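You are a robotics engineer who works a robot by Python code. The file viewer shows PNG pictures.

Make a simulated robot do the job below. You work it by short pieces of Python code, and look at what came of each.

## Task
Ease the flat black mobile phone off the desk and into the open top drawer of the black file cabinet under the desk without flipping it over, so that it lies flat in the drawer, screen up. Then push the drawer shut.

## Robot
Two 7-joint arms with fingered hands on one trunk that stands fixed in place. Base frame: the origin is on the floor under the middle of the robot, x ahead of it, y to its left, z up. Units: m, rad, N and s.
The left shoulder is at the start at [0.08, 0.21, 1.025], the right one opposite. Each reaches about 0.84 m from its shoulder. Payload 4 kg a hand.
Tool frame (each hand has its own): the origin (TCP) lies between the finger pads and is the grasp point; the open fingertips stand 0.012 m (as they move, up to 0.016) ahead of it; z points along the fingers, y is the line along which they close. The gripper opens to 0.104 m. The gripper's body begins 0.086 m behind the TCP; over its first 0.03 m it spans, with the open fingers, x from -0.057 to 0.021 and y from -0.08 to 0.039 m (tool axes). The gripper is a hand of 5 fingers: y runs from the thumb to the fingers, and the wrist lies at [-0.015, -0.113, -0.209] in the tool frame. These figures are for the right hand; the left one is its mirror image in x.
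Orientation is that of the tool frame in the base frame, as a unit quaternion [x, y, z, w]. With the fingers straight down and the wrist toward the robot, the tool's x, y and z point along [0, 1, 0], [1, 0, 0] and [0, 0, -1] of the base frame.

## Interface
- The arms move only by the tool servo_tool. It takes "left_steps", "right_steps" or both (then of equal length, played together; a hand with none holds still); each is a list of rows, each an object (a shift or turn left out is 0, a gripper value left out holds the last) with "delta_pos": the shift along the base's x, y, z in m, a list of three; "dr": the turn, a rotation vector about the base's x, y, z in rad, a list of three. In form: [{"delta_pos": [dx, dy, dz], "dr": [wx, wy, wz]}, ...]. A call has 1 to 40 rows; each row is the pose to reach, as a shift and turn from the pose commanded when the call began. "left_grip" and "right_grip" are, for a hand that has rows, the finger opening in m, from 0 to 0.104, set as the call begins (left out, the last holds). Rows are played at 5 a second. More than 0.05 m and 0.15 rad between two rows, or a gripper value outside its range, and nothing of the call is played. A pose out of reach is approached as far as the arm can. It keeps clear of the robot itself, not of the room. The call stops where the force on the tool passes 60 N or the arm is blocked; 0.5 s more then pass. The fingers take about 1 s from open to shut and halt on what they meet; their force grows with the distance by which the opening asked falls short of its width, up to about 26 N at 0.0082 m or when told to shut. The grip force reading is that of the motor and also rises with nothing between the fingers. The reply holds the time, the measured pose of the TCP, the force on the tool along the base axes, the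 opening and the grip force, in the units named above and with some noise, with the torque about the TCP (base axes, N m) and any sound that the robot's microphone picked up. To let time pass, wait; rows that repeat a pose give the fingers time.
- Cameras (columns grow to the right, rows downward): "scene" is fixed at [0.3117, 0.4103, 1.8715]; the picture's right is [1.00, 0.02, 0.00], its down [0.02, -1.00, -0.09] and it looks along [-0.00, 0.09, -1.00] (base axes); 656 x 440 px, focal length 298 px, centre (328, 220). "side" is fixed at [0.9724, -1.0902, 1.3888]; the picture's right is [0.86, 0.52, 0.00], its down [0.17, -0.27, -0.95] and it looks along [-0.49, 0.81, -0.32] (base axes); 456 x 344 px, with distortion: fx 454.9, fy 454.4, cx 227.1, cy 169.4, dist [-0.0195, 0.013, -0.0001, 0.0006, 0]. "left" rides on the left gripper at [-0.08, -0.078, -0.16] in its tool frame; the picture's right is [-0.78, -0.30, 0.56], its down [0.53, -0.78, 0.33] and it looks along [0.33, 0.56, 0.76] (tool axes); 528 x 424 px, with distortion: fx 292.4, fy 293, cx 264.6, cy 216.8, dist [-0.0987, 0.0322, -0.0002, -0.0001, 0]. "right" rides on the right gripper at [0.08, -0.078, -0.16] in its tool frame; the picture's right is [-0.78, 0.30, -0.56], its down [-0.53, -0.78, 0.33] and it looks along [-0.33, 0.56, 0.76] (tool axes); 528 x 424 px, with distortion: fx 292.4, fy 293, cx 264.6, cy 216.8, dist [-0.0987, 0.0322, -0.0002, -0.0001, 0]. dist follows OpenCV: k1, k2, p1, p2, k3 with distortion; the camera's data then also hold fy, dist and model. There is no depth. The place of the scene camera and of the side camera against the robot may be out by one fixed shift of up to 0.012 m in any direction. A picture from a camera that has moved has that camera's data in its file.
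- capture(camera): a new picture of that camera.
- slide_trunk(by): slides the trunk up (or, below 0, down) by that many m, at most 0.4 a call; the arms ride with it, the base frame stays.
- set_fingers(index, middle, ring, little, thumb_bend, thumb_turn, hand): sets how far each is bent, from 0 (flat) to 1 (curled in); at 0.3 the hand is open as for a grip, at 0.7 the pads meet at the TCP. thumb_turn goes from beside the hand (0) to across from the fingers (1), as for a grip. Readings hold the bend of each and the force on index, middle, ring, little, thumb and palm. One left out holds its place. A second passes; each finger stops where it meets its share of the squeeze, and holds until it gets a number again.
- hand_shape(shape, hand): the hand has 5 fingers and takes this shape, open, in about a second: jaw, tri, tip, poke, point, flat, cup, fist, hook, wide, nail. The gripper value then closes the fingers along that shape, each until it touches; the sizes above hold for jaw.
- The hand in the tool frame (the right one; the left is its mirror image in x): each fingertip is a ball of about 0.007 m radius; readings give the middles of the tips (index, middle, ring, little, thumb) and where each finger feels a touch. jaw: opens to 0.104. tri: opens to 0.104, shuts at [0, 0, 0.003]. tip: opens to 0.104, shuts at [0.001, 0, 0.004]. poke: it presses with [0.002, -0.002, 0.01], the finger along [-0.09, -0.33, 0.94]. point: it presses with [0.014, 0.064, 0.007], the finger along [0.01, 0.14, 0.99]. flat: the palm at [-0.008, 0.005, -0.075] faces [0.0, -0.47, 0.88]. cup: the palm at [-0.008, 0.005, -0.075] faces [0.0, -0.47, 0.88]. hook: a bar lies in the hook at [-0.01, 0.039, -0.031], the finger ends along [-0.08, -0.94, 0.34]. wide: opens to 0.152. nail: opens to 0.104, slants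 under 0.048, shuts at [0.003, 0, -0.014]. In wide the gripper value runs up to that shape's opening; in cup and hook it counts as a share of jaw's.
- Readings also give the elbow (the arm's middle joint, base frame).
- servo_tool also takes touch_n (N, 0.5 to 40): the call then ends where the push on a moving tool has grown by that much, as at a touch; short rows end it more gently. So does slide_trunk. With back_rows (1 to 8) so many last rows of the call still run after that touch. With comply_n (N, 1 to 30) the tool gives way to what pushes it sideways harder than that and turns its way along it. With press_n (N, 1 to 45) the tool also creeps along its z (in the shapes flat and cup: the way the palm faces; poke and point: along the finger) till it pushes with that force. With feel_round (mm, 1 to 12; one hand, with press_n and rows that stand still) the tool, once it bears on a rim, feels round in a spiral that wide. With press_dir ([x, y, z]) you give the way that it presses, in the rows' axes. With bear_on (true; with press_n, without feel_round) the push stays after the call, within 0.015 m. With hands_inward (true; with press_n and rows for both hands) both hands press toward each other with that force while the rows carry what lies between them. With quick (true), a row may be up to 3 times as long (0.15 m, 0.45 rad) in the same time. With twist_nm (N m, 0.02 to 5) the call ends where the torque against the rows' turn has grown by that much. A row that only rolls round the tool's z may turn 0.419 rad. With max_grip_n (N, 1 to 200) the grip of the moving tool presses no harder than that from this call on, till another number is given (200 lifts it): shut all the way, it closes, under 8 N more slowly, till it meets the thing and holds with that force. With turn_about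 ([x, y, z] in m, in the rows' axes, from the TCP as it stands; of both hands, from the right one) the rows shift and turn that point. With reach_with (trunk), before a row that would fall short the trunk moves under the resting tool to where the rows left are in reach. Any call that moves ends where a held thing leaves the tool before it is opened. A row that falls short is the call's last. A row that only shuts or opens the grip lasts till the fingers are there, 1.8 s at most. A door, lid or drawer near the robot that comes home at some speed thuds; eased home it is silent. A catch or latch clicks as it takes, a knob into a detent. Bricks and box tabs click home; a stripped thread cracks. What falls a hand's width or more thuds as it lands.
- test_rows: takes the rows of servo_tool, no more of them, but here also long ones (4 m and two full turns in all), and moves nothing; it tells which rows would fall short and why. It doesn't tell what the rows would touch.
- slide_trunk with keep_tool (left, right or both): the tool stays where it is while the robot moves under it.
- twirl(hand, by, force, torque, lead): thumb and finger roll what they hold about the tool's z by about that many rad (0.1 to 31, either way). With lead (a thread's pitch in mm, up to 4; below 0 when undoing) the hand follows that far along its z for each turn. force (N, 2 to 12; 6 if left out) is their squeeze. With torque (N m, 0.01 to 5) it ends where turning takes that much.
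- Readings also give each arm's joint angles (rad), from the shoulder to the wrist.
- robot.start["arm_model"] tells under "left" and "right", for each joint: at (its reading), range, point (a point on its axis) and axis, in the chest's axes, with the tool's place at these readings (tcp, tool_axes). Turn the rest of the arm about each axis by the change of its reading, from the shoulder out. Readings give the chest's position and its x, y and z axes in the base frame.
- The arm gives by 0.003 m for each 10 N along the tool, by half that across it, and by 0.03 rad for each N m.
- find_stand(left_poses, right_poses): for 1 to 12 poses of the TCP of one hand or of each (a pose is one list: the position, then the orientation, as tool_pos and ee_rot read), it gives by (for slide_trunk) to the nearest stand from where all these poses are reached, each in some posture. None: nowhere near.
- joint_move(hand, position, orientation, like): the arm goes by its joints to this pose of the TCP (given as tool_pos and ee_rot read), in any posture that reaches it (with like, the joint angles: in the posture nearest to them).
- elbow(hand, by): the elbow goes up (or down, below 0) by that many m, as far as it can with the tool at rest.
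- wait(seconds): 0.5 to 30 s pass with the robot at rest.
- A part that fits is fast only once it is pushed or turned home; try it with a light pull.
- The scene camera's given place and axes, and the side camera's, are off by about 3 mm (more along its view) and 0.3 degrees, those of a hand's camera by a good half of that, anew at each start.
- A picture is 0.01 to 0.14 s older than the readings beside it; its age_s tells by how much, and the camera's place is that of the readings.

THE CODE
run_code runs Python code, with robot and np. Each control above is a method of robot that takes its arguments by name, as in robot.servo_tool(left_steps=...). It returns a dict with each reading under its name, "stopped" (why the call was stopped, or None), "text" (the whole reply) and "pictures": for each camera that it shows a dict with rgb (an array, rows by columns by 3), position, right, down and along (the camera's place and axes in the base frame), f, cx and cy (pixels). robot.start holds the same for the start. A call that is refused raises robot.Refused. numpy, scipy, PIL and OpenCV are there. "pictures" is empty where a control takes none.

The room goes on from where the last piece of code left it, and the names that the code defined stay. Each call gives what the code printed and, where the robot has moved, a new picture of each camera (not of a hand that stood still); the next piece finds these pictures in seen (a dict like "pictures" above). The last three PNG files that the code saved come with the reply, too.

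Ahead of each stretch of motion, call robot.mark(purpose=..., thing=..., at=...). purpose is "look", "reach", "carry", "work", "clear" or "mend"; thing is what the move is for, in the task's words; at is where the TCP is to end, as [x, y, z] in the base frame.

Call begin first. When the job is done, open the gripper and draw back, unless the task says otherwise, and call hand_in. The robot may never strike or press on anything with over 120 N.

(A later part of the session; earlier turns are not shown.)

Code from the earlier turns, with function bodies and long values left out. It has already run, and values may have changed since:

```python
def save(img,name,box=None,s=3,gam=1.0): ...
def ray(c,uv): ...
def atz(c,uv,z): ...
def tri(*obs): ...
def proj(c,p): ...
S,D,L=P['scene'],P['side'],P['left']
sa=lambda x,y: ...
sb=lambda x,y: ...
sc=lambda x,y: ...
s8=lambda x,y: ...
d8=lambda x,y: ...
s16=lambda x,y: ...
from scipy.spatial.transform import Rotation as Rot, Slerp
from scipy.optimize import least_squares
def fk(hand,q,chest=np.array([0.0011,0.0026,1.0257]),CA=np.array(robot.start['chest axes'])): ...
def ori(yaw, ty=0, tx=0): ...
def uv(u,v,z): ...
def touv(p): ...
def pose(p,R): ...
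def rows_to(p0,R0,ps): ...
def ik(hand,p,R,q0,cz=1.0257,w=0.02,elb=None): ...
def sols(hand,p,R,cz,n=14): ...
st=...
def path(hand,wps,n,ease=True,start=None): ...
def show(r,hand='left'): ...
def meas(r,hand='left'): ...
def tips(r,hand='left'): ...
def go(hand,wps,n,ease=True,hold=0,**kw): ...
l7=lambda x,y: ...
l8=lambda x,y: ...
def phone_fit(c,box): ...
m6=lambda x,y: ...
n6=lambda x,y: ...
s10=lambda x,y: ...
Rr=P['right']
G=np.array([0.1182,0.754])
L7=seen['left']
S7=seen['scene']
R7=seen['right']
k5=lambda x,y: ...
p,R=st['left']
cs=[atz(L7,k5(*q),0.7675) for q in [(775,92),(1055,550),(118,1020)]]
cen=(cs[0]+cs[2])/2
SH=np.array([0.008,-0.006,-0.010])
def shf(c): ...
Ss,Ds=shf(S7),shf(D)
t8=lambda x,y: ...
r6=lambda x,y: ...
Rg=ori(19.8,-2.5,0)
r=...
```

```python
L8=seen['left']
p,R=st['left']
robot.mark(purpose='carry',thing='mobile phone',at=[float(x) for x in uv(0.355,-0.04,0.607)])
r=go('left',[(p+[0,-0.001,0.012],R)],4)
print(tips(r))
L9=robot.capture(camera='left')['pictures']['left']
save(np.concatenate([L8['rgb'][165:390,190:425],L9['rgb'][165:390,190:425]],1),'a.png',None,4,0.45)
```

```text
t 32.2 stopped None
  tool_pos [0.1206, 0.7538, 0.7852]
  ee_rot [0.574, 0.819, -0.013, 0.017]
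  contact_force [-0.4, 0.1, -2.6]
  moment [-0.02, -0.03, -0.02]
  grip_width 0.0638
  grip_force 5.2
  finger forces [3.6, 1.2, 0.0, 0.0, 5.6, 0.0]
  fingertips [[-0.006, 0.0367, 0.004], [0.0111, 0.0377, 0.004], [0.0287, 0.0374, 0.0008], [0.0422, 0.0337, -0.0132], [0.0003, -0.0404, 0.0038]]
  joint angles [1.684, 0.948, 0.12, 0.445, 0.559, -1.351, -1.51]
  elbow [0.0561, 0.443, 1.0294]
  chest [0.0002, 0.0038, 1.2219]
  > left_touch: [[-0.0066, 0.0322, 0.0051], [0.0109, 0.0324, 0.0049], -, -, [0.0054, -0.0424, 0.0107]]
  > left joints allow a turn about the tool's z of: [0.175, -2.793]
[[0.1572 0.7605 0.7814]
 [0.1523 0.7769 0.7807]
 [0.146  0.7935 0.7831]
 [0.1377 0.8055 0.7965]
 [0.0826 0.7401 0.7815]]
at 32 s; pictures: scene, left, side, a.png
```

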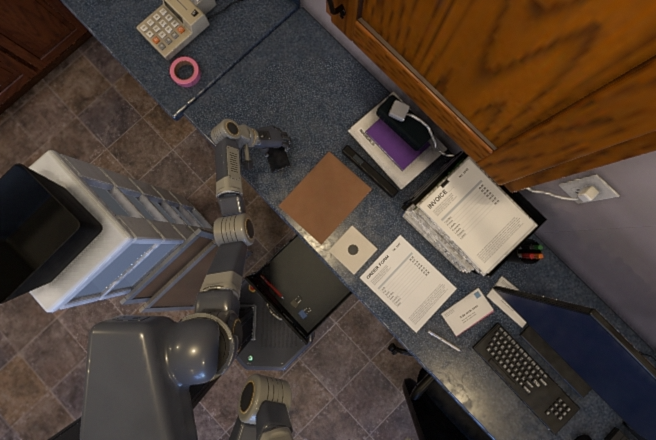

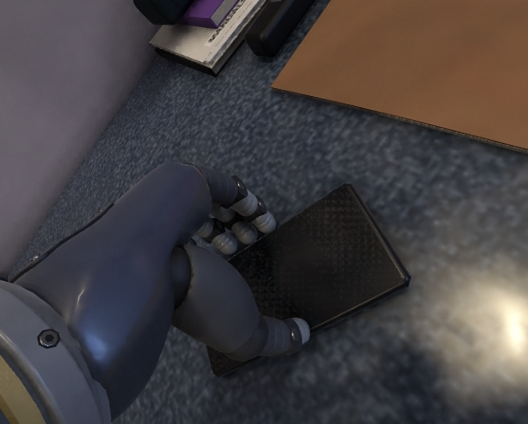

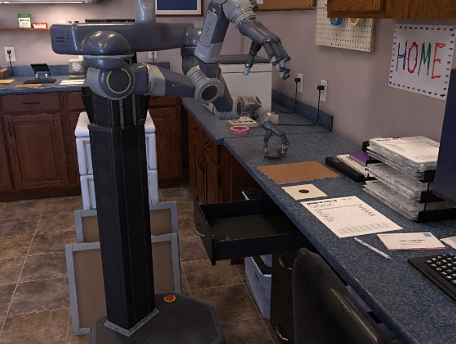

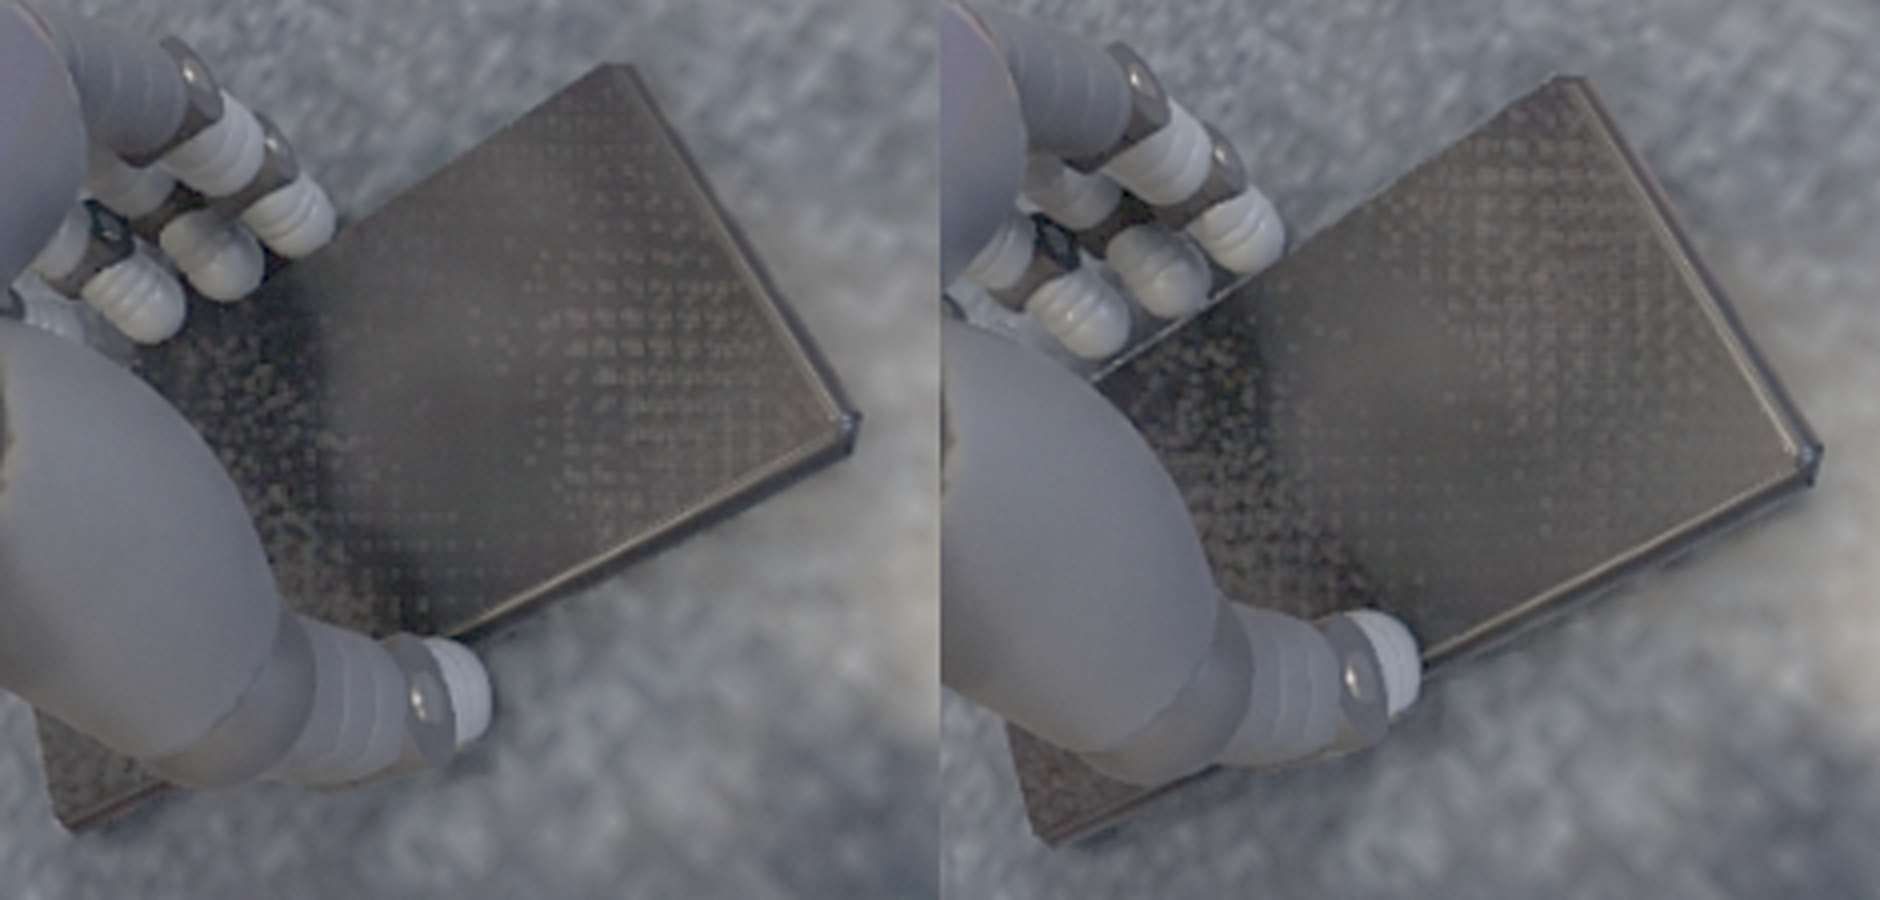

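```python
st['left']=meas(r);p,R=st['left']
k4=lambda x,y:(190+(x+.5)/4-.5,165+(y+.5)/4-.5)
c8=np.array([atz(L8,k4(*q),0.7675) for q in [(608,66),(838,428),(58,818)]]);print(c8)
cen8=(c8[0]+c8[2])/2
obs=np.array([k4(*q) for q in [(620,78),(855,465),(90,830)]])
def f(x):
    Q=Rot.from_rotvec(x[3:]).apply(c8-cen8)+cen8+x[:3]
    return np.concatenate([(np.array([proj(L9,q) for q in Q])-obs).ravel(),x[3:]*0.5])
s=least_squares(f,[0,0,0.01,0,0,0]);print(s.x,s.fun);print('in tool',np.degrees(R.inv().apply(s.x[3:])),R.inv().apply(cen8+s.x[:3]-p))
print(Rot.from_rotvec(s.x[3:]).apply(c8-cen8)+cen8+s.x[:3])
print('edge, scene',[touv(atz(shf(S),sa(*q),0.76)) for q in [(100,298),(160,362),(220,420),(260,465),(370,580),(450,660)]])
save(S7['rgb'],'a.png',(200,130,300,230),10,0.6)
save(L['rgb'],'b.png',(440,300,528,424),8,0.8)
Rs=ori(20,-2.5,-3.5);Rn=ori(20,-1,4.8)
for v in (-0.41,-0.43):
    E=uv(0.484,v,0.778)
    W=[(p+[0,0,-0.002],R),(E+[0,0,0.003],Rs),(E,Rs),(E+[0,0,-0.008],Rn),(E+[0,0,0.02],Rn),(uv(0.43,-0.28,0.80),Rn),(uv(0.37,-0.14,0.76),Rn),(uv(0.355,-0.04,0.70),Rn),(uv(0.355,-0.04,0.595),Rn)]
    print(E,robot.test_rows(left_steps=path('left',W,40,False))['text'])
```

```text
[[0.1748 0.703  0.7675]
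 [0.1095 0.678  0.7675]
 [0.0584 0.8144 0.7675]]
[-0.0009 -0.0037  0.0075 -0.0389 -0.0654 -0.021 ] [ 0.0002  0.0001 -0.0001 -0.0002 -0.0001  0.0001 -0.0195 -0.0327 -0.0105]
in tool [-2.7062 -3.3709  1.3277] [ 0.0033 -0.0041  0.0101]
[[0.1726 0.6982 0.7809]
 [0.1069 0.6746 0.7776]
 [0.0589 0.8119 0.769 ]]
edge, scene [array([ 0.4631, -0.8032,  0.76  ]), array([ 0.4628, -0.7163,  0.76  ]), array([ 0.4663, -0.6345,  0.76  ]), array([ 0.4646, -0.5759,  0.76  ]), array([ 0.4655, -0.4228,  0.76  ]), array([ 0.4685, -0.3156,  0.76  ])]
[0.0523 0.6322 0.778 ] every row is in reach
left fingertips at the last pose, as now bent (base frame): [[0.258, 0.286, 0.595], [0.253, 0.303, 0.595], [0.246, 0.318, 0.598], [0.238, 0.33, 0.611], [0.184, 0.266, 0.589]]
[0.0382 0.6463 0.778 ] every row is in reach
left fingertips at the last pose, as now bent (base frame): [[0.258, 0.286, 0.595], [0.253, 0.303, 0.595], [0.246, 0.318, 0.598], [0.238, 0.33, 0.611], [0.184, 0.266, 0.589]]
at 32 s; pictures: scene, side, a.png, b.png
```

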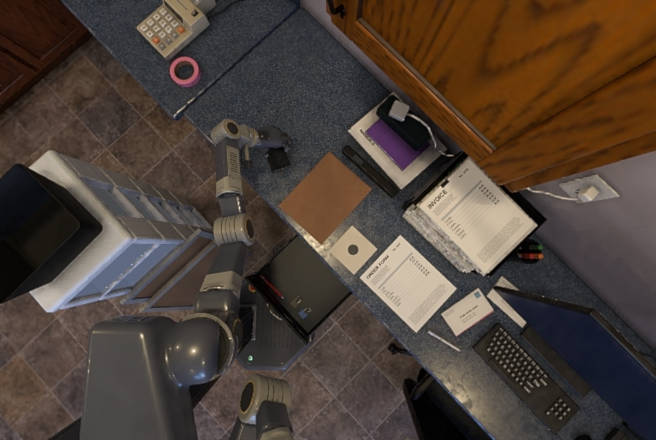

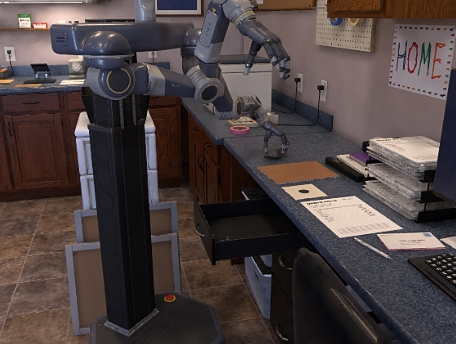

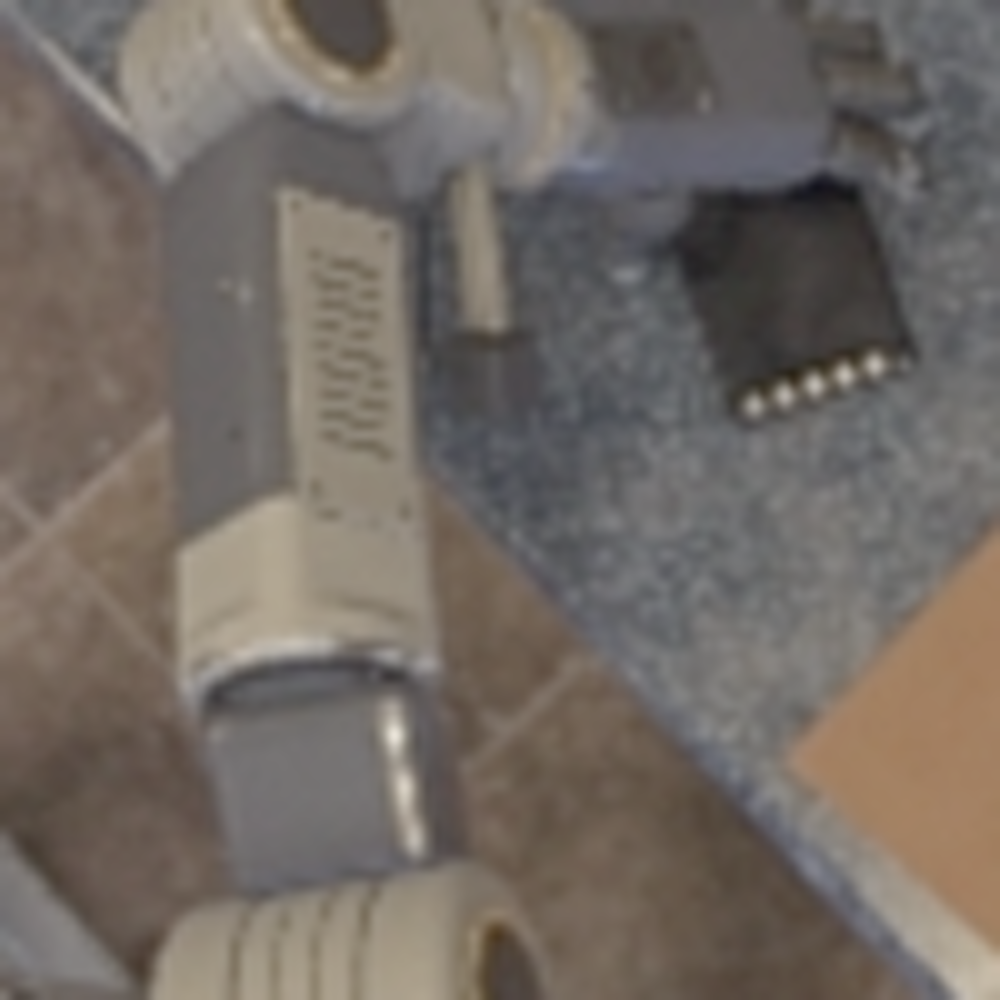

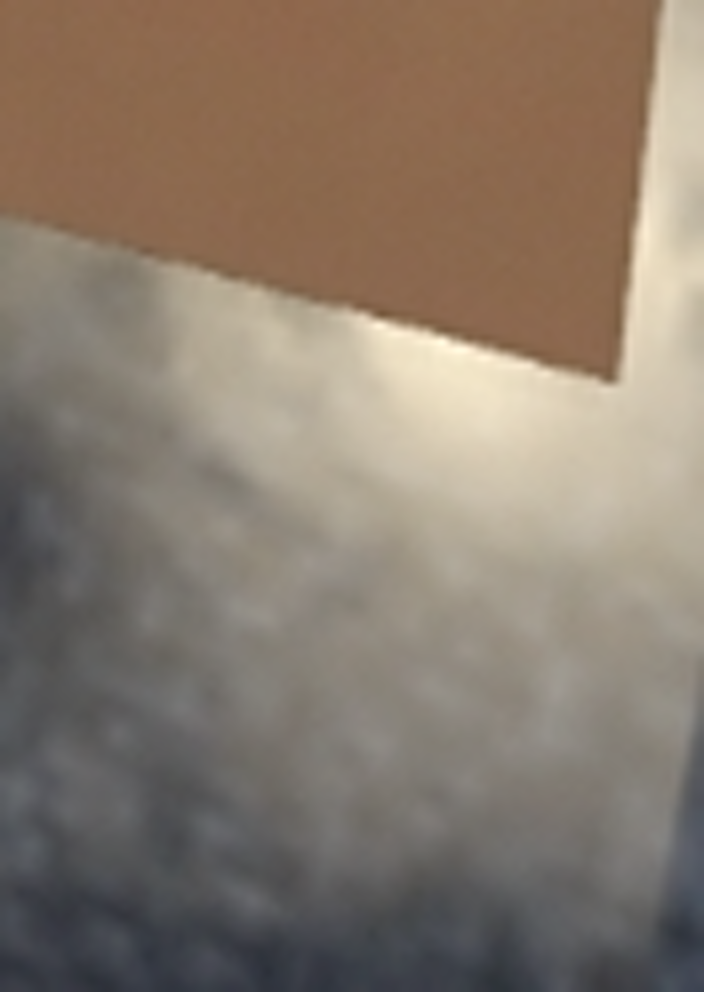

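```python
u10=lambda x,y:(200+(x+.5)/10-.5,130+(y+.5)/10-.5)
ed=np.array([touv(atz(Ss,u10(*q),0.757)) for q in [(20,45),(140,165),(432,480),(600,665),(895,985)]]);print(ed)
print(touv(atz(L,(440+700/8,300+680/8),0.76)),touv(atz(L,(440+650/8,300+980/8),0.76)))
```

```text
[[ 0.4577 -0.7014  0.757 ]
 [ 0.4596 -0.6348  0.757 ]
 [ 0.4581 -0.4681  0.757 ]
 [ 0.4563 -0.3725  0.757 ]
 [ 0.4544 -0.2086  0.757 ]]
[ 0.4689 -0.3246  0.76  ] [ 0.4683 -0.3563  0.76  ]
at 32 s; pictures: none, as the robot has not moved
```

```python
p,R=st['left']
E=uv(0.486,-0.412,0.778);Rs=ori(20,-1.5,-2.5)
W=[(p+0.15*(E-p)*[1,1,0]+[0,0,-0.001],R),(uv(0.495,-0.415,0.783),Rs),(E,Rs)]
robot.mark(purpose='mend',thing='mobile phone',at=[float(x) for x in E])
r=go('left',W,13)
print(tips(r),[touv(t) for t in tips(r)]);st['left']=meas(r)
```

```text
t 32.9 stopped stopped in row 2 (left hand): the held thing left the tool; the commanded pose is now the measured one
  tool_pos [0.12, 0.7539, 0.7865]
  ee_rot [0.574, 0.819, -0.013, 0.017]
  contact_force [0.9, -0.4, 0.3]
  moment [0.05, -0.01, -0.02]
  grip_width 0.0624
  grip_force 0.0
  finger forces [0.0, 0.0, 0.1, 0.1, 0.0, 0.1]
  fingertips [[-0.006, 0.0367, 0.004], [0.0111, 0.0377, 0.004], [0.0289, 0.0389, -0.0004], [0.043, 0.0409, -0.0116], [0.0, -0.0373, 0.0031]]
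  joint angles [1.684, 0.951, 0.12, 0.442, 0.559, -1.351, -1.51]
  elbow [0.0561, 0.443, 1.0294]
  chest [0.0002, 0.0037, 1.2219]
  > left joints allow a turn about the tool's z of: [0.175, -2.793]
  > stopped in row 2 (left hand): the held thing left the tool; the commanded pose is now the measured one
[[0.1566 0.7606 0.7827]
 [0.1517 0.777  0.782 ]
 [0.1467 0.7943 0.7856]
 [0.1436 0.8087 0.7962]
 [0.085  0.741  0.7835]] [array([ 0.6486, -0.4271,  0.7827]), array([ 0.6567, -0.4422,  0.782 ]), array([ 0.6654, -0.4579,  0.7856]), array([ 0.6734, -0.4703,  0.7962]), array([ 0.5841, -0.4639,  0.7835])]
at 33 s; pictures: scene, side
```

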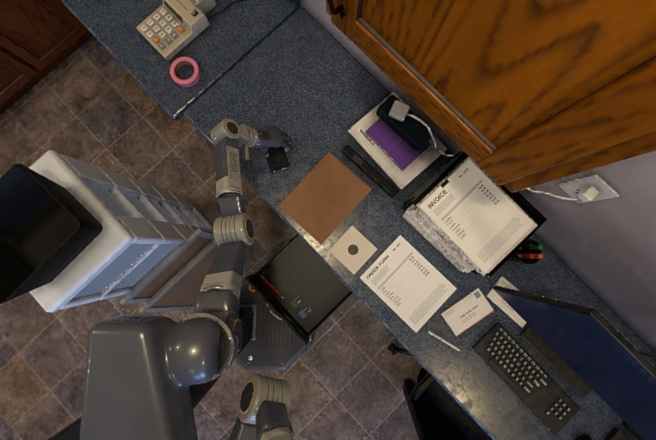

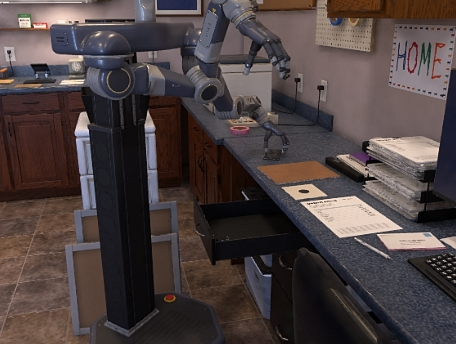

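```python
L10=robot.capture(camera='left')['pictures']['left']
save(L10['rgb'],'a.png',(190,165,425,390),5,0.45)
print(r['text'])
```

```text
t: 32.9
left_tool_pos: [0.12, 0.7539, 0.7865]
left_ee_rot: [0.574, 0.819, -0.013, 0.017]
left_contact_force: [0.9, -0.4, 0.3]
left_moment: [0.05, -0.01, -0.02]
left_grip_width: 0.0624
left_grip_force: 0.0
left_shape: jaw
left_bend: [0.47, 0.46, 0.46, 0.46, 0.45, 0.99]
left_finger forces: [0.0, 0.0, 0.1, 0.1, 0.0, 0.1]
left_fingertips: [[-0.006, 0.0367, 0.004], [0.0111, 0.0377, 0.004], [0.0289, 0.0389, -0.0004], [0.043, 0.0409, -0.0116], [0.0, -0.0373, 0.0031]]
left_joint angles: [1.684, 0.951, 0.12, 0.442, 0.559, -1.351, -1.51]
left_elbow: [0.0561, 0.443, 1.0294]
right_tool_pos: [0.4278, 0.0165, 1.2323]
right_ee_rot: [0.706, 0.709, -0.002, 0.0]
right_contact_force: [0.2, 0.6, -1.0]
right_moment: [-0.04, 0.02, -0.02]
right_grip_width: 0.1034
right_grip_force: 0.0
right_shape: jaw
right_bend: [0.3, 0.3, 0.3, 0.3, 0.3, 0.97]
right_finger forces: [0.0, 0.1, 0.1, 0.0, 0.0, 0.0]
right_fingertips: [[0.007, 0.0577, 0.0031], [-0.011, 0.059, 0.0041], [-0.028, 0.059, 0.0002], [-0.0427, 0.0572, -0.0191], [-0.0002, -0.059, 0.0022]]
right_joint angles: [-1.173, 1.491, 0.504, 1.627, -1.262, -2.014, -0.192]
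right_elbow: [0.1877, 0.0669, 1.181]
left joints allow a turn about the tool's z of: [0.175, -2.793]
trunk travel left (down, up): [-0.596, 0.244]
chest position: [0.0002, 0.0037, 1.2219]
chest axes: [[1.0, 0.0, -0.0012], [0.0, 1.0, -0.0026], [0.0012, 0.0026, 1.0]]
stopped in row 2 (left hand): the held thing left the tool; the commanded pose is now the measured one
at 33 s; pictures: a.png
```

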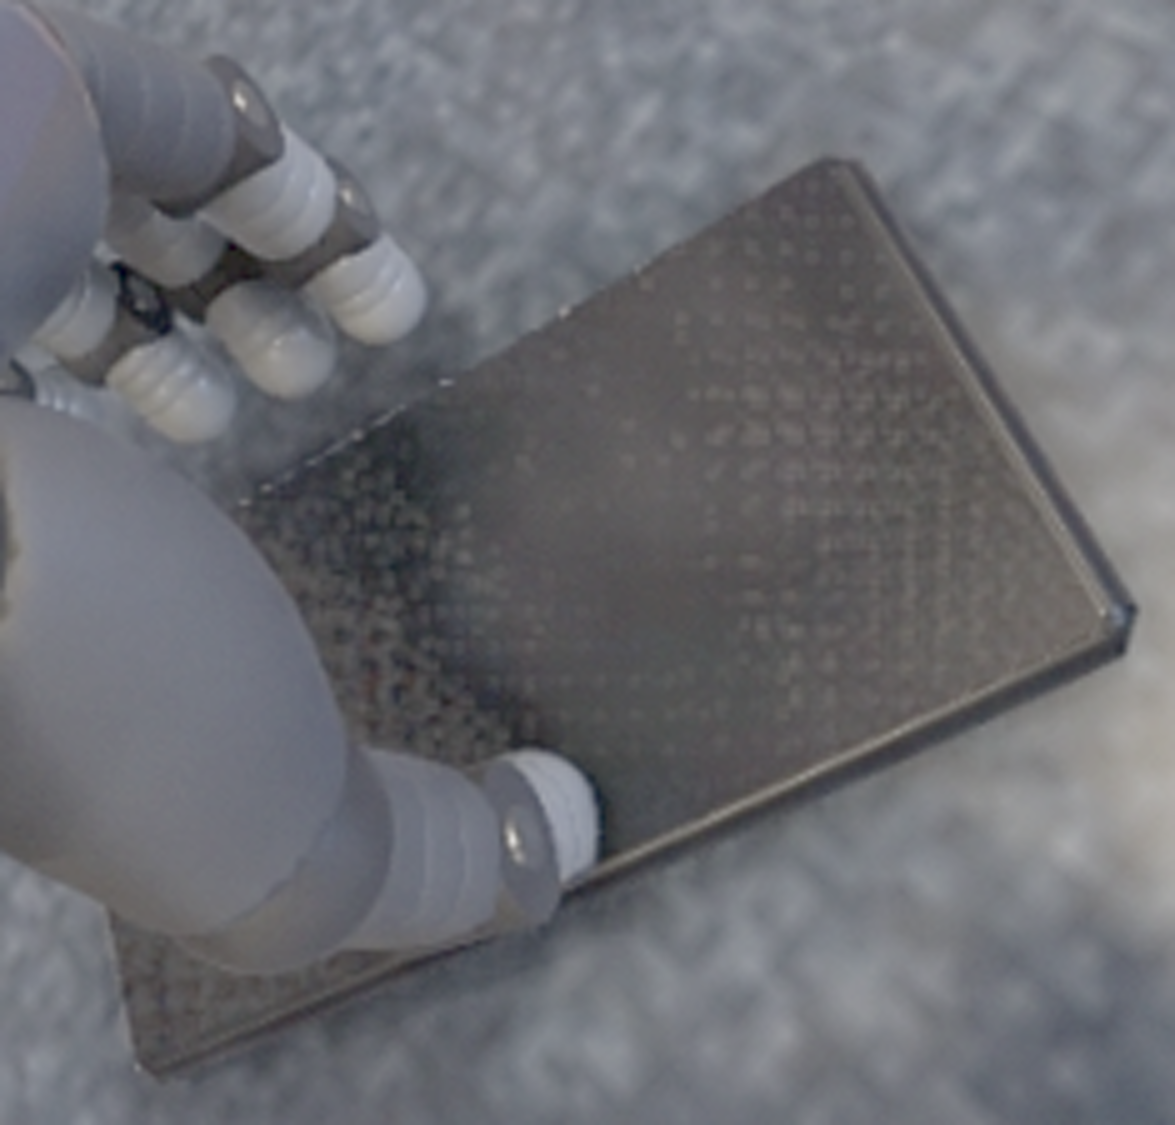

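```python
st['left']=meas(r);p,R=st['left']
cs=[atz(L10,k5(*q),0.7675) for q in [(830,158),(1108,625),(135,1062)]]
cen=(cs[0]+cs[2])/2;ang=np.degrees(np.arctan2(*(cs[2]-cs[1])[1::-1]));print(cen,ang)
ax=np.array([np.cos(np.radians(ang)),np.sin(np.radians(ang)),0])
G=(cen-0.003*ax)[:2];Rg=ori(ang-90,0,1.2);print(G)
robot.mark(purpose='mend',thing='mobile phone',at=[float(G[0]),float(G[1]),0.772])
r=go('left',[((*G,0.785),Rg),((*G,0.7745),Rg)],5,left_grip=0.088)
print(tips(r))
r=robot.servo_tool(left_steps=[{'delta_pos':[0,0,-0.001]}]*4,press_n=4,press_dir=[0,0,-1]);show(r);print(tips(r))
st['left']=meas(r)
```

```text
[0.1116 0.7519 0.7675] 109.3436337893538
[0.1126 0.7491]
t 34.3 stopped None
  tool_pos [0.1125, 0.7487, 0.7745]
  ee_rot [0.577, 0.817, 0.007, 0.004]
  contact_force [0.0, -0.4, -0.2]
  moment [-0.02, 0.0, 0.0]
  grip_width 0.09
  grip_force 0.0
  finger forces [0.0, 0.1, 0.0, 0.0, 0.1, 0.0]
  fingertips [[-0.0067, 0.0512, 0.0041], [0.0115, 0.0508, 0.004], [0.0279, 0.0525, 0.0007], [0.0416, 0.0479, -0.0147], [0.0001, -0.0515, 0.003]]
  joint angles [1.696, 0.883, 0.131, 0.52, 0.574, -1.344, -1.562]
  elbow [0.0566, 0.428, 1.0145]
  chest [0.0001, 0.0036, 1.2219]
  > left joints allow a turn about the tool's z of: [0.175, -2.793]
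[[0.163  0.7595 0.7712]
 [0.1566 0.7766 0.7713]
 [0.1527 0.7926 0.7747]
 [0.1435 0.8038 0.79  ]
 [0.064  0.7316 0.7707]]
t 35.6 stopped None
  tool_pos [0.1119, 0.7482, 0.7707]
  ee_rot [0.577, 0.817, 0.005, 0.003]
  contact_force [-0.6, -0.6, 3.8]
  moment [-0.05, 0.17, 0.0]
  grip_width 0.0863
  grip_force 2.4
  finger forces [0.0, 0.6, 0.1, 0.1, 3.9, 0.1]
  fingertips [[-0.0056, 0.0478, 0.0039], [0.0112, 0.0497, 0.0044], [0.0279, 0.0525, 0.0007], [0.0416, 0.0479, -0.0147], [-0.0002, -0.0504, 0.0036]]
  joint angles [1.696, 0.894, 0.131, 0.49, 0.571, -1.326, -1.571]
  elbow [0.0566, 0.4323, 1.0168]
  chest [0.0013, 0.0015, 1.2208]
  > left_touch: [-, [0.0068, 0.0511, 0.0116], -, -, [-0.0028, -0.0549, 0.01]]
  > left joints allow a turn about the tool's z of: [0.175, -2.793]
[[0.1589 0.7589 0.7674]
 [0.155  0.7754 0.7669]
 [0.1521 0.7921 0.7706]
 [0.143  0.8034 0.786 ]
 [0.0645 0.7312 0.7665]]
at 36 s; pictures: scene, left, side
```

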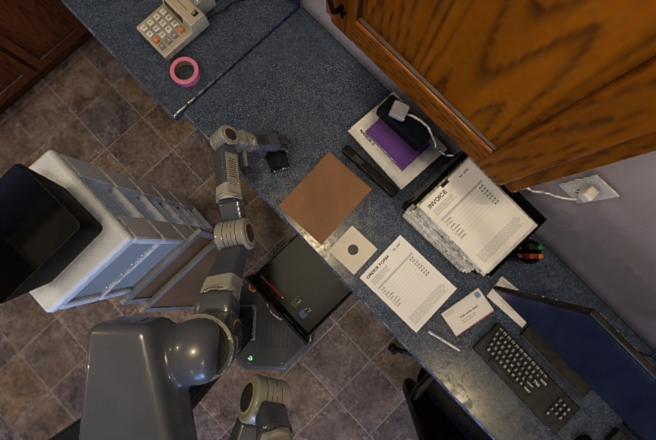

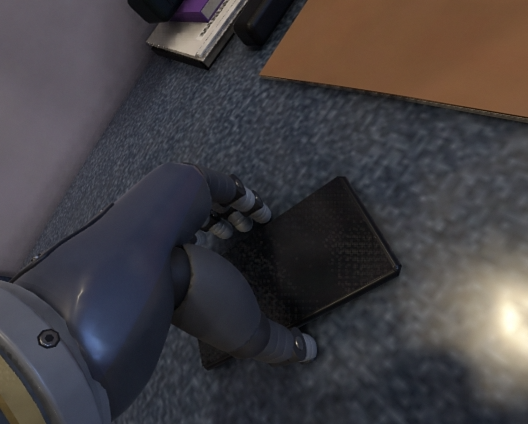

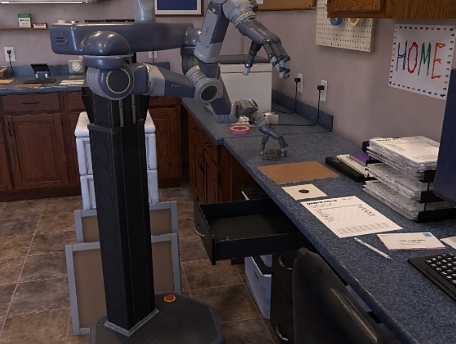

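```python
r=robot.servo_tool(left_steps=[{'delta_pos':[0,0,0]}]*4,left_grip=0.062,max_grip_n=10,press_n=3.5,press_dir=[0,0,-1]);show(r);print(tips(r))
st['left']=meas(r)
def offs(r):
    for nm,t,c_ in zip('IMRLT',r['left_fingertips'],r.get('left_touch') or []):
        if c_ is not None: print(nm,(np.array(c_)-t).round(4))
offs(r)
```

```text
t 36.9 stopped None
  tool_pos [0.113, 0.7493, 0.7726]
  ee_rot [0.577, 0.817, 0.005, 0.004]
  contact_force [-1.0, -0.6, 2.2]
  moment [-0.07, 0.26, 0.01]
  grip_width 0.0745
  grip_force 10.6
  finger forces [4.4, 1.7, 0.8, 0.0, 11.0, 0.1]
  fingertips [[-0.0063, 0.042, 0.0039], [0.0107, 0.043, 0.0038], [0.0279, 0.0417, 0.0], [0.0427, 0.0417, -0.0121], [-0.0001, -0.0442, 0.003]]
  joint angles [1.696, 0.89, 0.131, 0.499, 0.571, -1.332, -1.567]
  elbow [0.0532, 0.4302, 1.0179]
  chest [0.0009, 0.003, 1.2206]
  > left_touch: [[-0.0065, 0.0364, 0.004], [0.0105, 0.0364, 0.0035], [0.0281, 0.0377, 0.0037], -, [-0.0008, -0.043, 0.0056]]
  > left joints allow a turn about the tool's z of: [0.175, -2.793]
[[0.1547 0.7574 0.7692]
 [0.15   0.7738 0.7693]
 [0.143  0.7895 0.7731]
 [0.1379 0.8034 0.7852]
 [0.0714 0.7344 0.769 ]]
I [-0.0002 -0.0056  0.0001]
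M [-0.0002 -0.0066 -0.0003]
R [ 0.0002 -0.004   0.0037]
T [-0.0007  0.0012  0.0026]
at 37 s; pictures: scene, left, side
```

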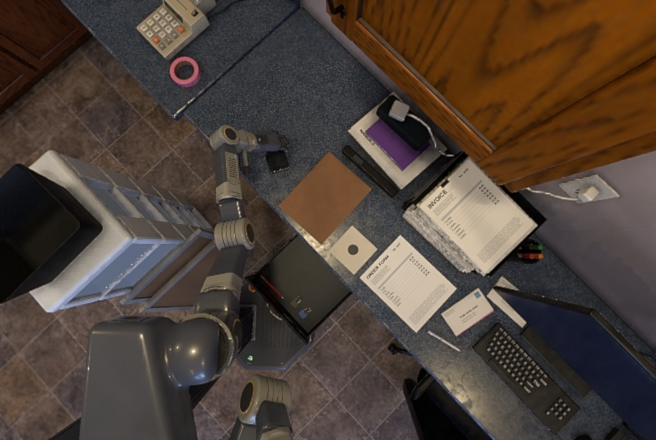

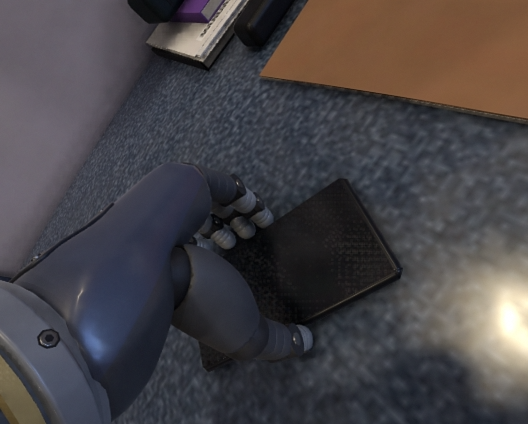

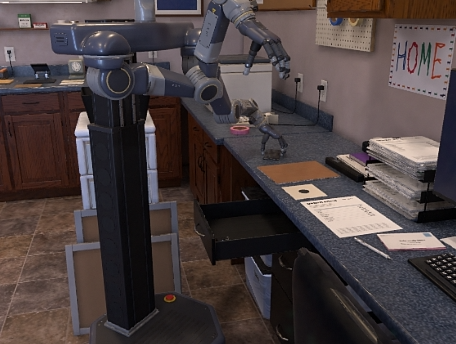

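```python
p,R=st['left']
L11=seen['left']
E=uv(0.485,-0.412,p[2]+0.003)
W=[(p+0.08*(E-p)*[1,1,0]+[0,0,0.003],R),(E,R)]
robot.mark(purpose='carry',thing='mobile phone',at=[float(x) for x in E])
r=go('left',W,13)
print(tips(r),[touv(t) for t in tips(r)]);st['left']=meas(r);offs(r)
L12=robot.capture(camera='left')['pictures']['left']
save(np.concatenate([L11['rgb'][165:390,190:425],L12['rgb'][165:390,190:425]],1),'a.png',None,4,0.45)
```

```text
t 40.0 stopped None
  tool_pos [0.0524, 0.6332, 0.7743]
  ee_rot [0.577, 0.817, 0.009, 0.007]
  contact_force [-0.1, -0.1, -1.4]
  moment [0.01, 0.05, 0.02]
  grip_width 0.0733
  grip_force 9.8
  finger forces [5.1, 2.5, 0.6, 0.0, 8.2, 0.0]
  fingertips [[-0.0062, 0.0426, 0.0044], [0.0107, 0.043, 0.0038], [0.0279, 0.0417, 0.0], [0.0419, 0.0401, -0.0121], [-0.0007, -0.0432, 0.0029]]
  joint angles [1.637, 0.524, 0.475, 1.134, 0.435, -1.693, -1.67]
  elbow [0.0803, 0.3445, 0.9516]
  chest [0.0011, 0.0031, 1.2205]
  > left_touch: [[-0.006, 0.0378, 0.0044], [0.0107, 0.038, 0.0033], [0.028, 0.0377, 0.0041], -, [-0.0018, -0.0378, 0.004]]
  > left joints allow a turn about the tool's z of: [1.745, -4.363]
[[0.0947 0.6416 0.7709]
 [0.0894 0.6577 0.7715]
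 [0.0824 0.6734 0.7752]
 [0.0759 0.686  0.7873]
 [0.012  0.6181 0.7704]] [array([ 0.5207, -0.3867,  0.7709]), array([ 0.5283, -0.4018,  0.7715]), array([ 0.5344, -0.418 ,  0.7752]), array([ 0.5388, -0.4314,  0.7873]), array([ 0.4456, -0.4286,  0.7704])]
I [ 0.0002 -0.0048  0.    ]
M [ 0.     -0.005  -0.0005]
R [ 0.0001 -0.004   0.0041]
T [-0.0011  0.0054  0.0011]
at 40 s; pictures: scene, left, side, a.png
```

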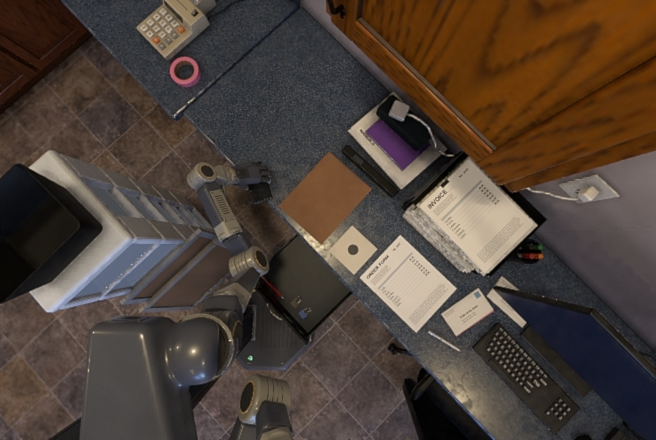

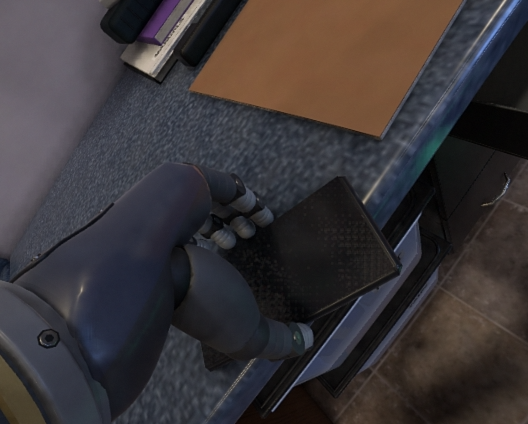

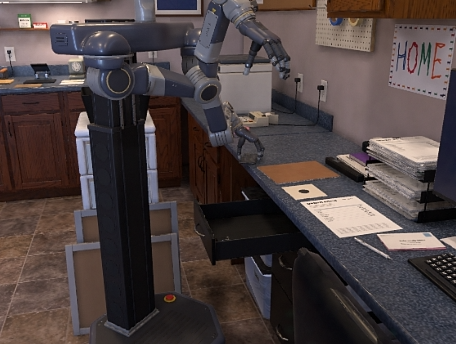

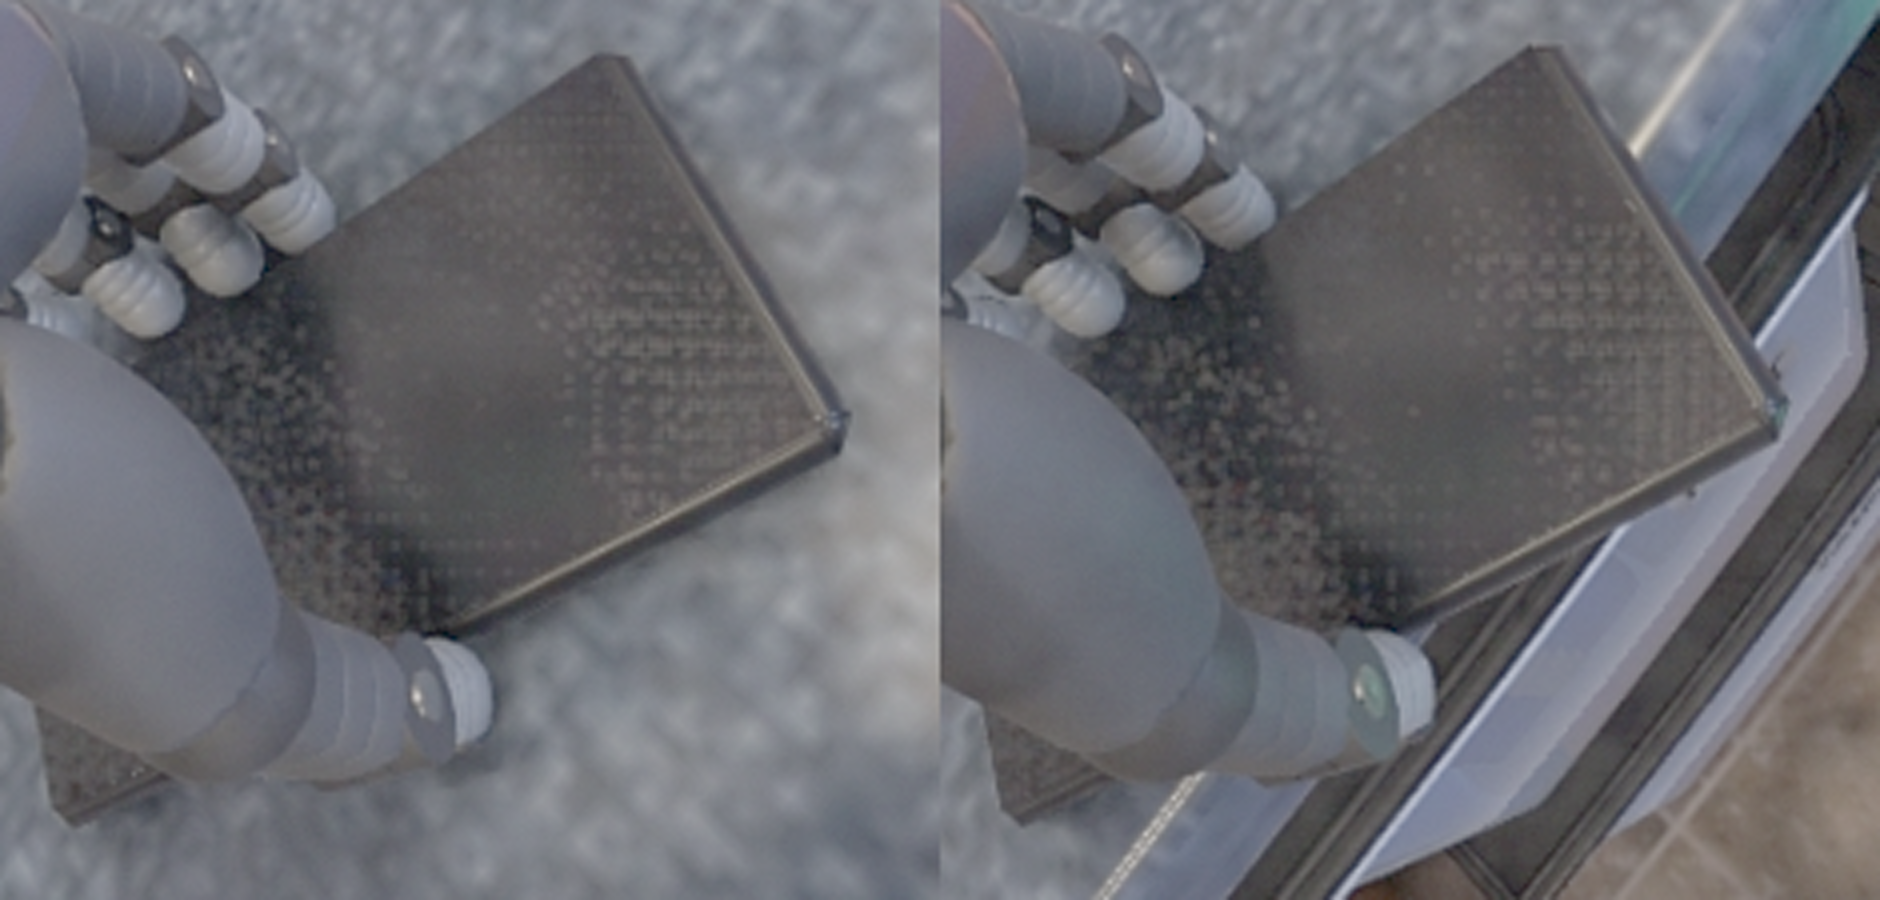

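```python
p,R=st['left']
Rn=ori(19.5,0.5,3.8)
robot.mark(purpose='mend',thing='mobile phone',at=[float(p[0]),float(p[1]),0.769])
r=go('left',[(p+[0,0,-0.002],R)],2,ease=False)
r=go('left',[((p[0],p[1],0.7705),Rn)],4,left_grip=0.086)
print(tips(r))
r=robot.servo_tool(left_steps=[{'delta_pos':[0,0,-0.001]}]*4,press_n=4,press_dir=[0,0,-1]);show(r);print(tips(r));offs(r)
st['left']=meas(r)
```

```text
t 40.6 stopped None
  tool_pos [0.0523, 0.6337, 0.7726]
  ee_rot [0.577, 0.817, 0.009, 0.007]
  contact_force [-0.5, -0.5, -1.3]
  moment [0.01, -0.02, -0.03]
  grip_width 0.0747
  grip_force 10.1
  finger forces [4.8, 2.5, 1.1, 0.1, 8.4, 0.1]
  fingertips [[-0.0062, 0.043, 0.0051], [0.0107, 0.043, 0.0038], [0.0279, 0.0417, 0.0], [0.0419, 0.0401, -0.0121], [0.0, -0.043, 0.0037]]
  joint angles [1.635, 0.522, 0.475, 1.129, 0.435, -1.688, -1.672]
  elbow [0.0805, 0.3425, 0.9513]
  chest [0.001, 0.003, 1.2205]
  > left_touch: [[-0.0059, 0.0386, 0.0043], [0.0113, 0.0385, 0.0035], [0.0274, 0.0378, 0.0034], -, [-0.0006, -0.0373, 0.0042]]
  > left joints allow a turn about the tool's z of: [1.745, -4.363]
t 41.8 stopped None
  tool_pos [0.0508, 0.6326, 0.7705]
  ee_rot [0.577, 0.816, 0.026, 0.014]
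  contact_force [-0.1, 0.6, 1.1]
  moment [-0.04, -0.01, -0.02]
  grip_width 0.0873
  grip_force 0.2
  finger forces [0.0, 0.1, 0.0, 0.0, 0.0, 0.0]
  fingertips [[-0.0057, 0.0492, 0.0046], [0.0109, 0.0506, 0.0042], [0.0282, 0.0496, 0.0001], [0.043, 0.0498, -0.016], [-0.0007, -0.0512, 0.003]]
  joint angles [1.646, 0.513, 0.49, 1.121, 0.468, -1.684, -1.703]
  elbow [0.0796, 0.3397, 0.9508]
  chest [0.0011, 0.0028, 1.2205]
  > left joints allow a turn about the tool's z of: [1.745, -4.363]
[[0.0993 0.6437 0.7688]
 [0.095  0.6598 0.7694]
 [0.0881 0.6757 0.7735]
 [0.0825 0.6893 0.7897]
 [0.003  0.615  0.7645]]
t 42.8 stopped None
  tool_pos [0.052, 0.6324, 0.7681]
  ee_rot [0.577, 0.816, 0.031, 0.016]
  contact_force [-0.2, -0.4, 4.7]
  moment [0.12, -0.2, 0.01]
  grip_width 0.0873
  grip_force 0.0
  finger forces [0.1, 4.3, 0.0, 0.1, 0.0, 0.0]
  fingertips [[-0.0067, 0.0503, 0.0038], [0.0109, 0.0506, 0.0042], [0.0282, 0.0496, 0.0001], [0.0436, 0.051, -0.0156], [-0.0007, -0.0512, 0.003]]
  joint angles [1.649, 0.513, 0.494, 1.11, 0.473, -1.677, -1.712]
  elbow [0.0796, 0.3397, 0.9508]
  chest [0.0012, 0.0009, 1.2197]
  > left_touch: [-, [0.0086, 0.0511, 0.0123], -, -, -]
  > left joints allow a turn about the tool's z of: [1.745, -4.363]
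[[0.1018 0.6429 0.7677]
 [0.0962 0.6596 0.7675]
 [0.0893 0.6755 0.7717]
 [0.0845 0.6899 0.7876]
 [0.0043 0.6148 0.7616]]
M [-0.0023  0.0005  0.0081]
at 43 s; pictures: scene, left, side
```

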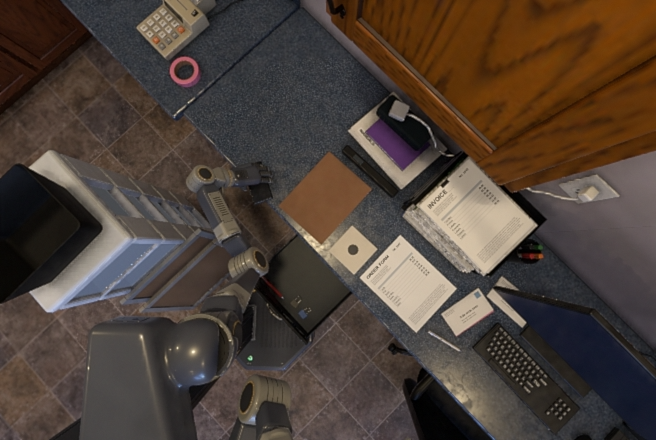

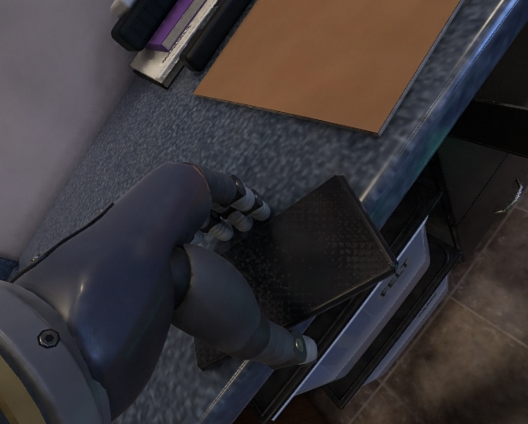

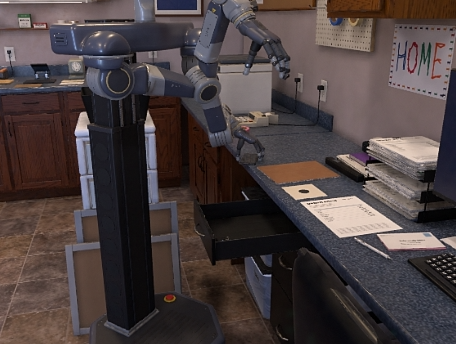

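```python
r=robot.servo_tool(left_steps=[{'delta_pos':[0,0,0]}]*4,left_grip=0.062,max_grip_n=12,press_n=4,press_dir=[0,0,-1]);show(r);print(tips(r));offs(r)
st['left']=meas(r);p,R=st['left']
print([ (p+R.apply(c_)).round(4) for c_ in r['left_touch'] if c_ is not None])
```

```text
t 44.2 stopped None
  tool_pos [0.0527, 0.6338, 0.7687]
  ee_rot [0.578, 0.815, 0.031, 0.014]
  contact_force [0.8, 0.1, 2.5]
  moment [0.05, -0.03, -0.04]
  grip_width 0.075
  grip_force 12.2
  finger forces [5.5, 4.9, 2.2, 0.0, 9.7, 0.0]
  fingertips [[-0.005, 0.044, 0.0044], [0.0102, 0.045, 0.0042], [0.0274, 0.0435, -0.0003], [0.0427, 0.0425, -0.0117], [-0.0016, -0.0424, 0.0038]]
  joint angles [1.649, 0.515, 0.494, 1.112, 0.473, -1.677, -1.712]
  elbow [0.0778, 0.3425, 0.9523]
  chest [0.0013, 0.001, 1.2197]
  > left_touch: [[-0.006, 0.0384, 0.0045], [0.0091, 0.043, 0.0081], [0.0286, 0.0389, 0.0028], -, [-0.0007, -0.0368, 0.0039]]
  > left joints allow a turn about the tool's z of: [1.745, -4.363]
[[0.0961 0.6437 0.7672]
 [0.0919 0.6584 0.7676]
 [0.0846 0.674  0.7723]
 [0.0779 0.6877 0.7838]
 [0.0135 0.6184 0.7621]]
I [-0.001  -0.0056  0.0001]
M [-0.0011 -0.002   0.0039]
R [ 0.0012 -0.0046  0.0031]
T [0.0009 0.0056 0.0001]
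[array([0.0911, 0.6409, 0.7667]), array([0.0907, 0.6568, 0.7636]), array([0.08  , 0.6737, 0.7689]), array([0.0185, 0.6211, 0.7623])]
at 44 s; pictures: scene, left, side
```

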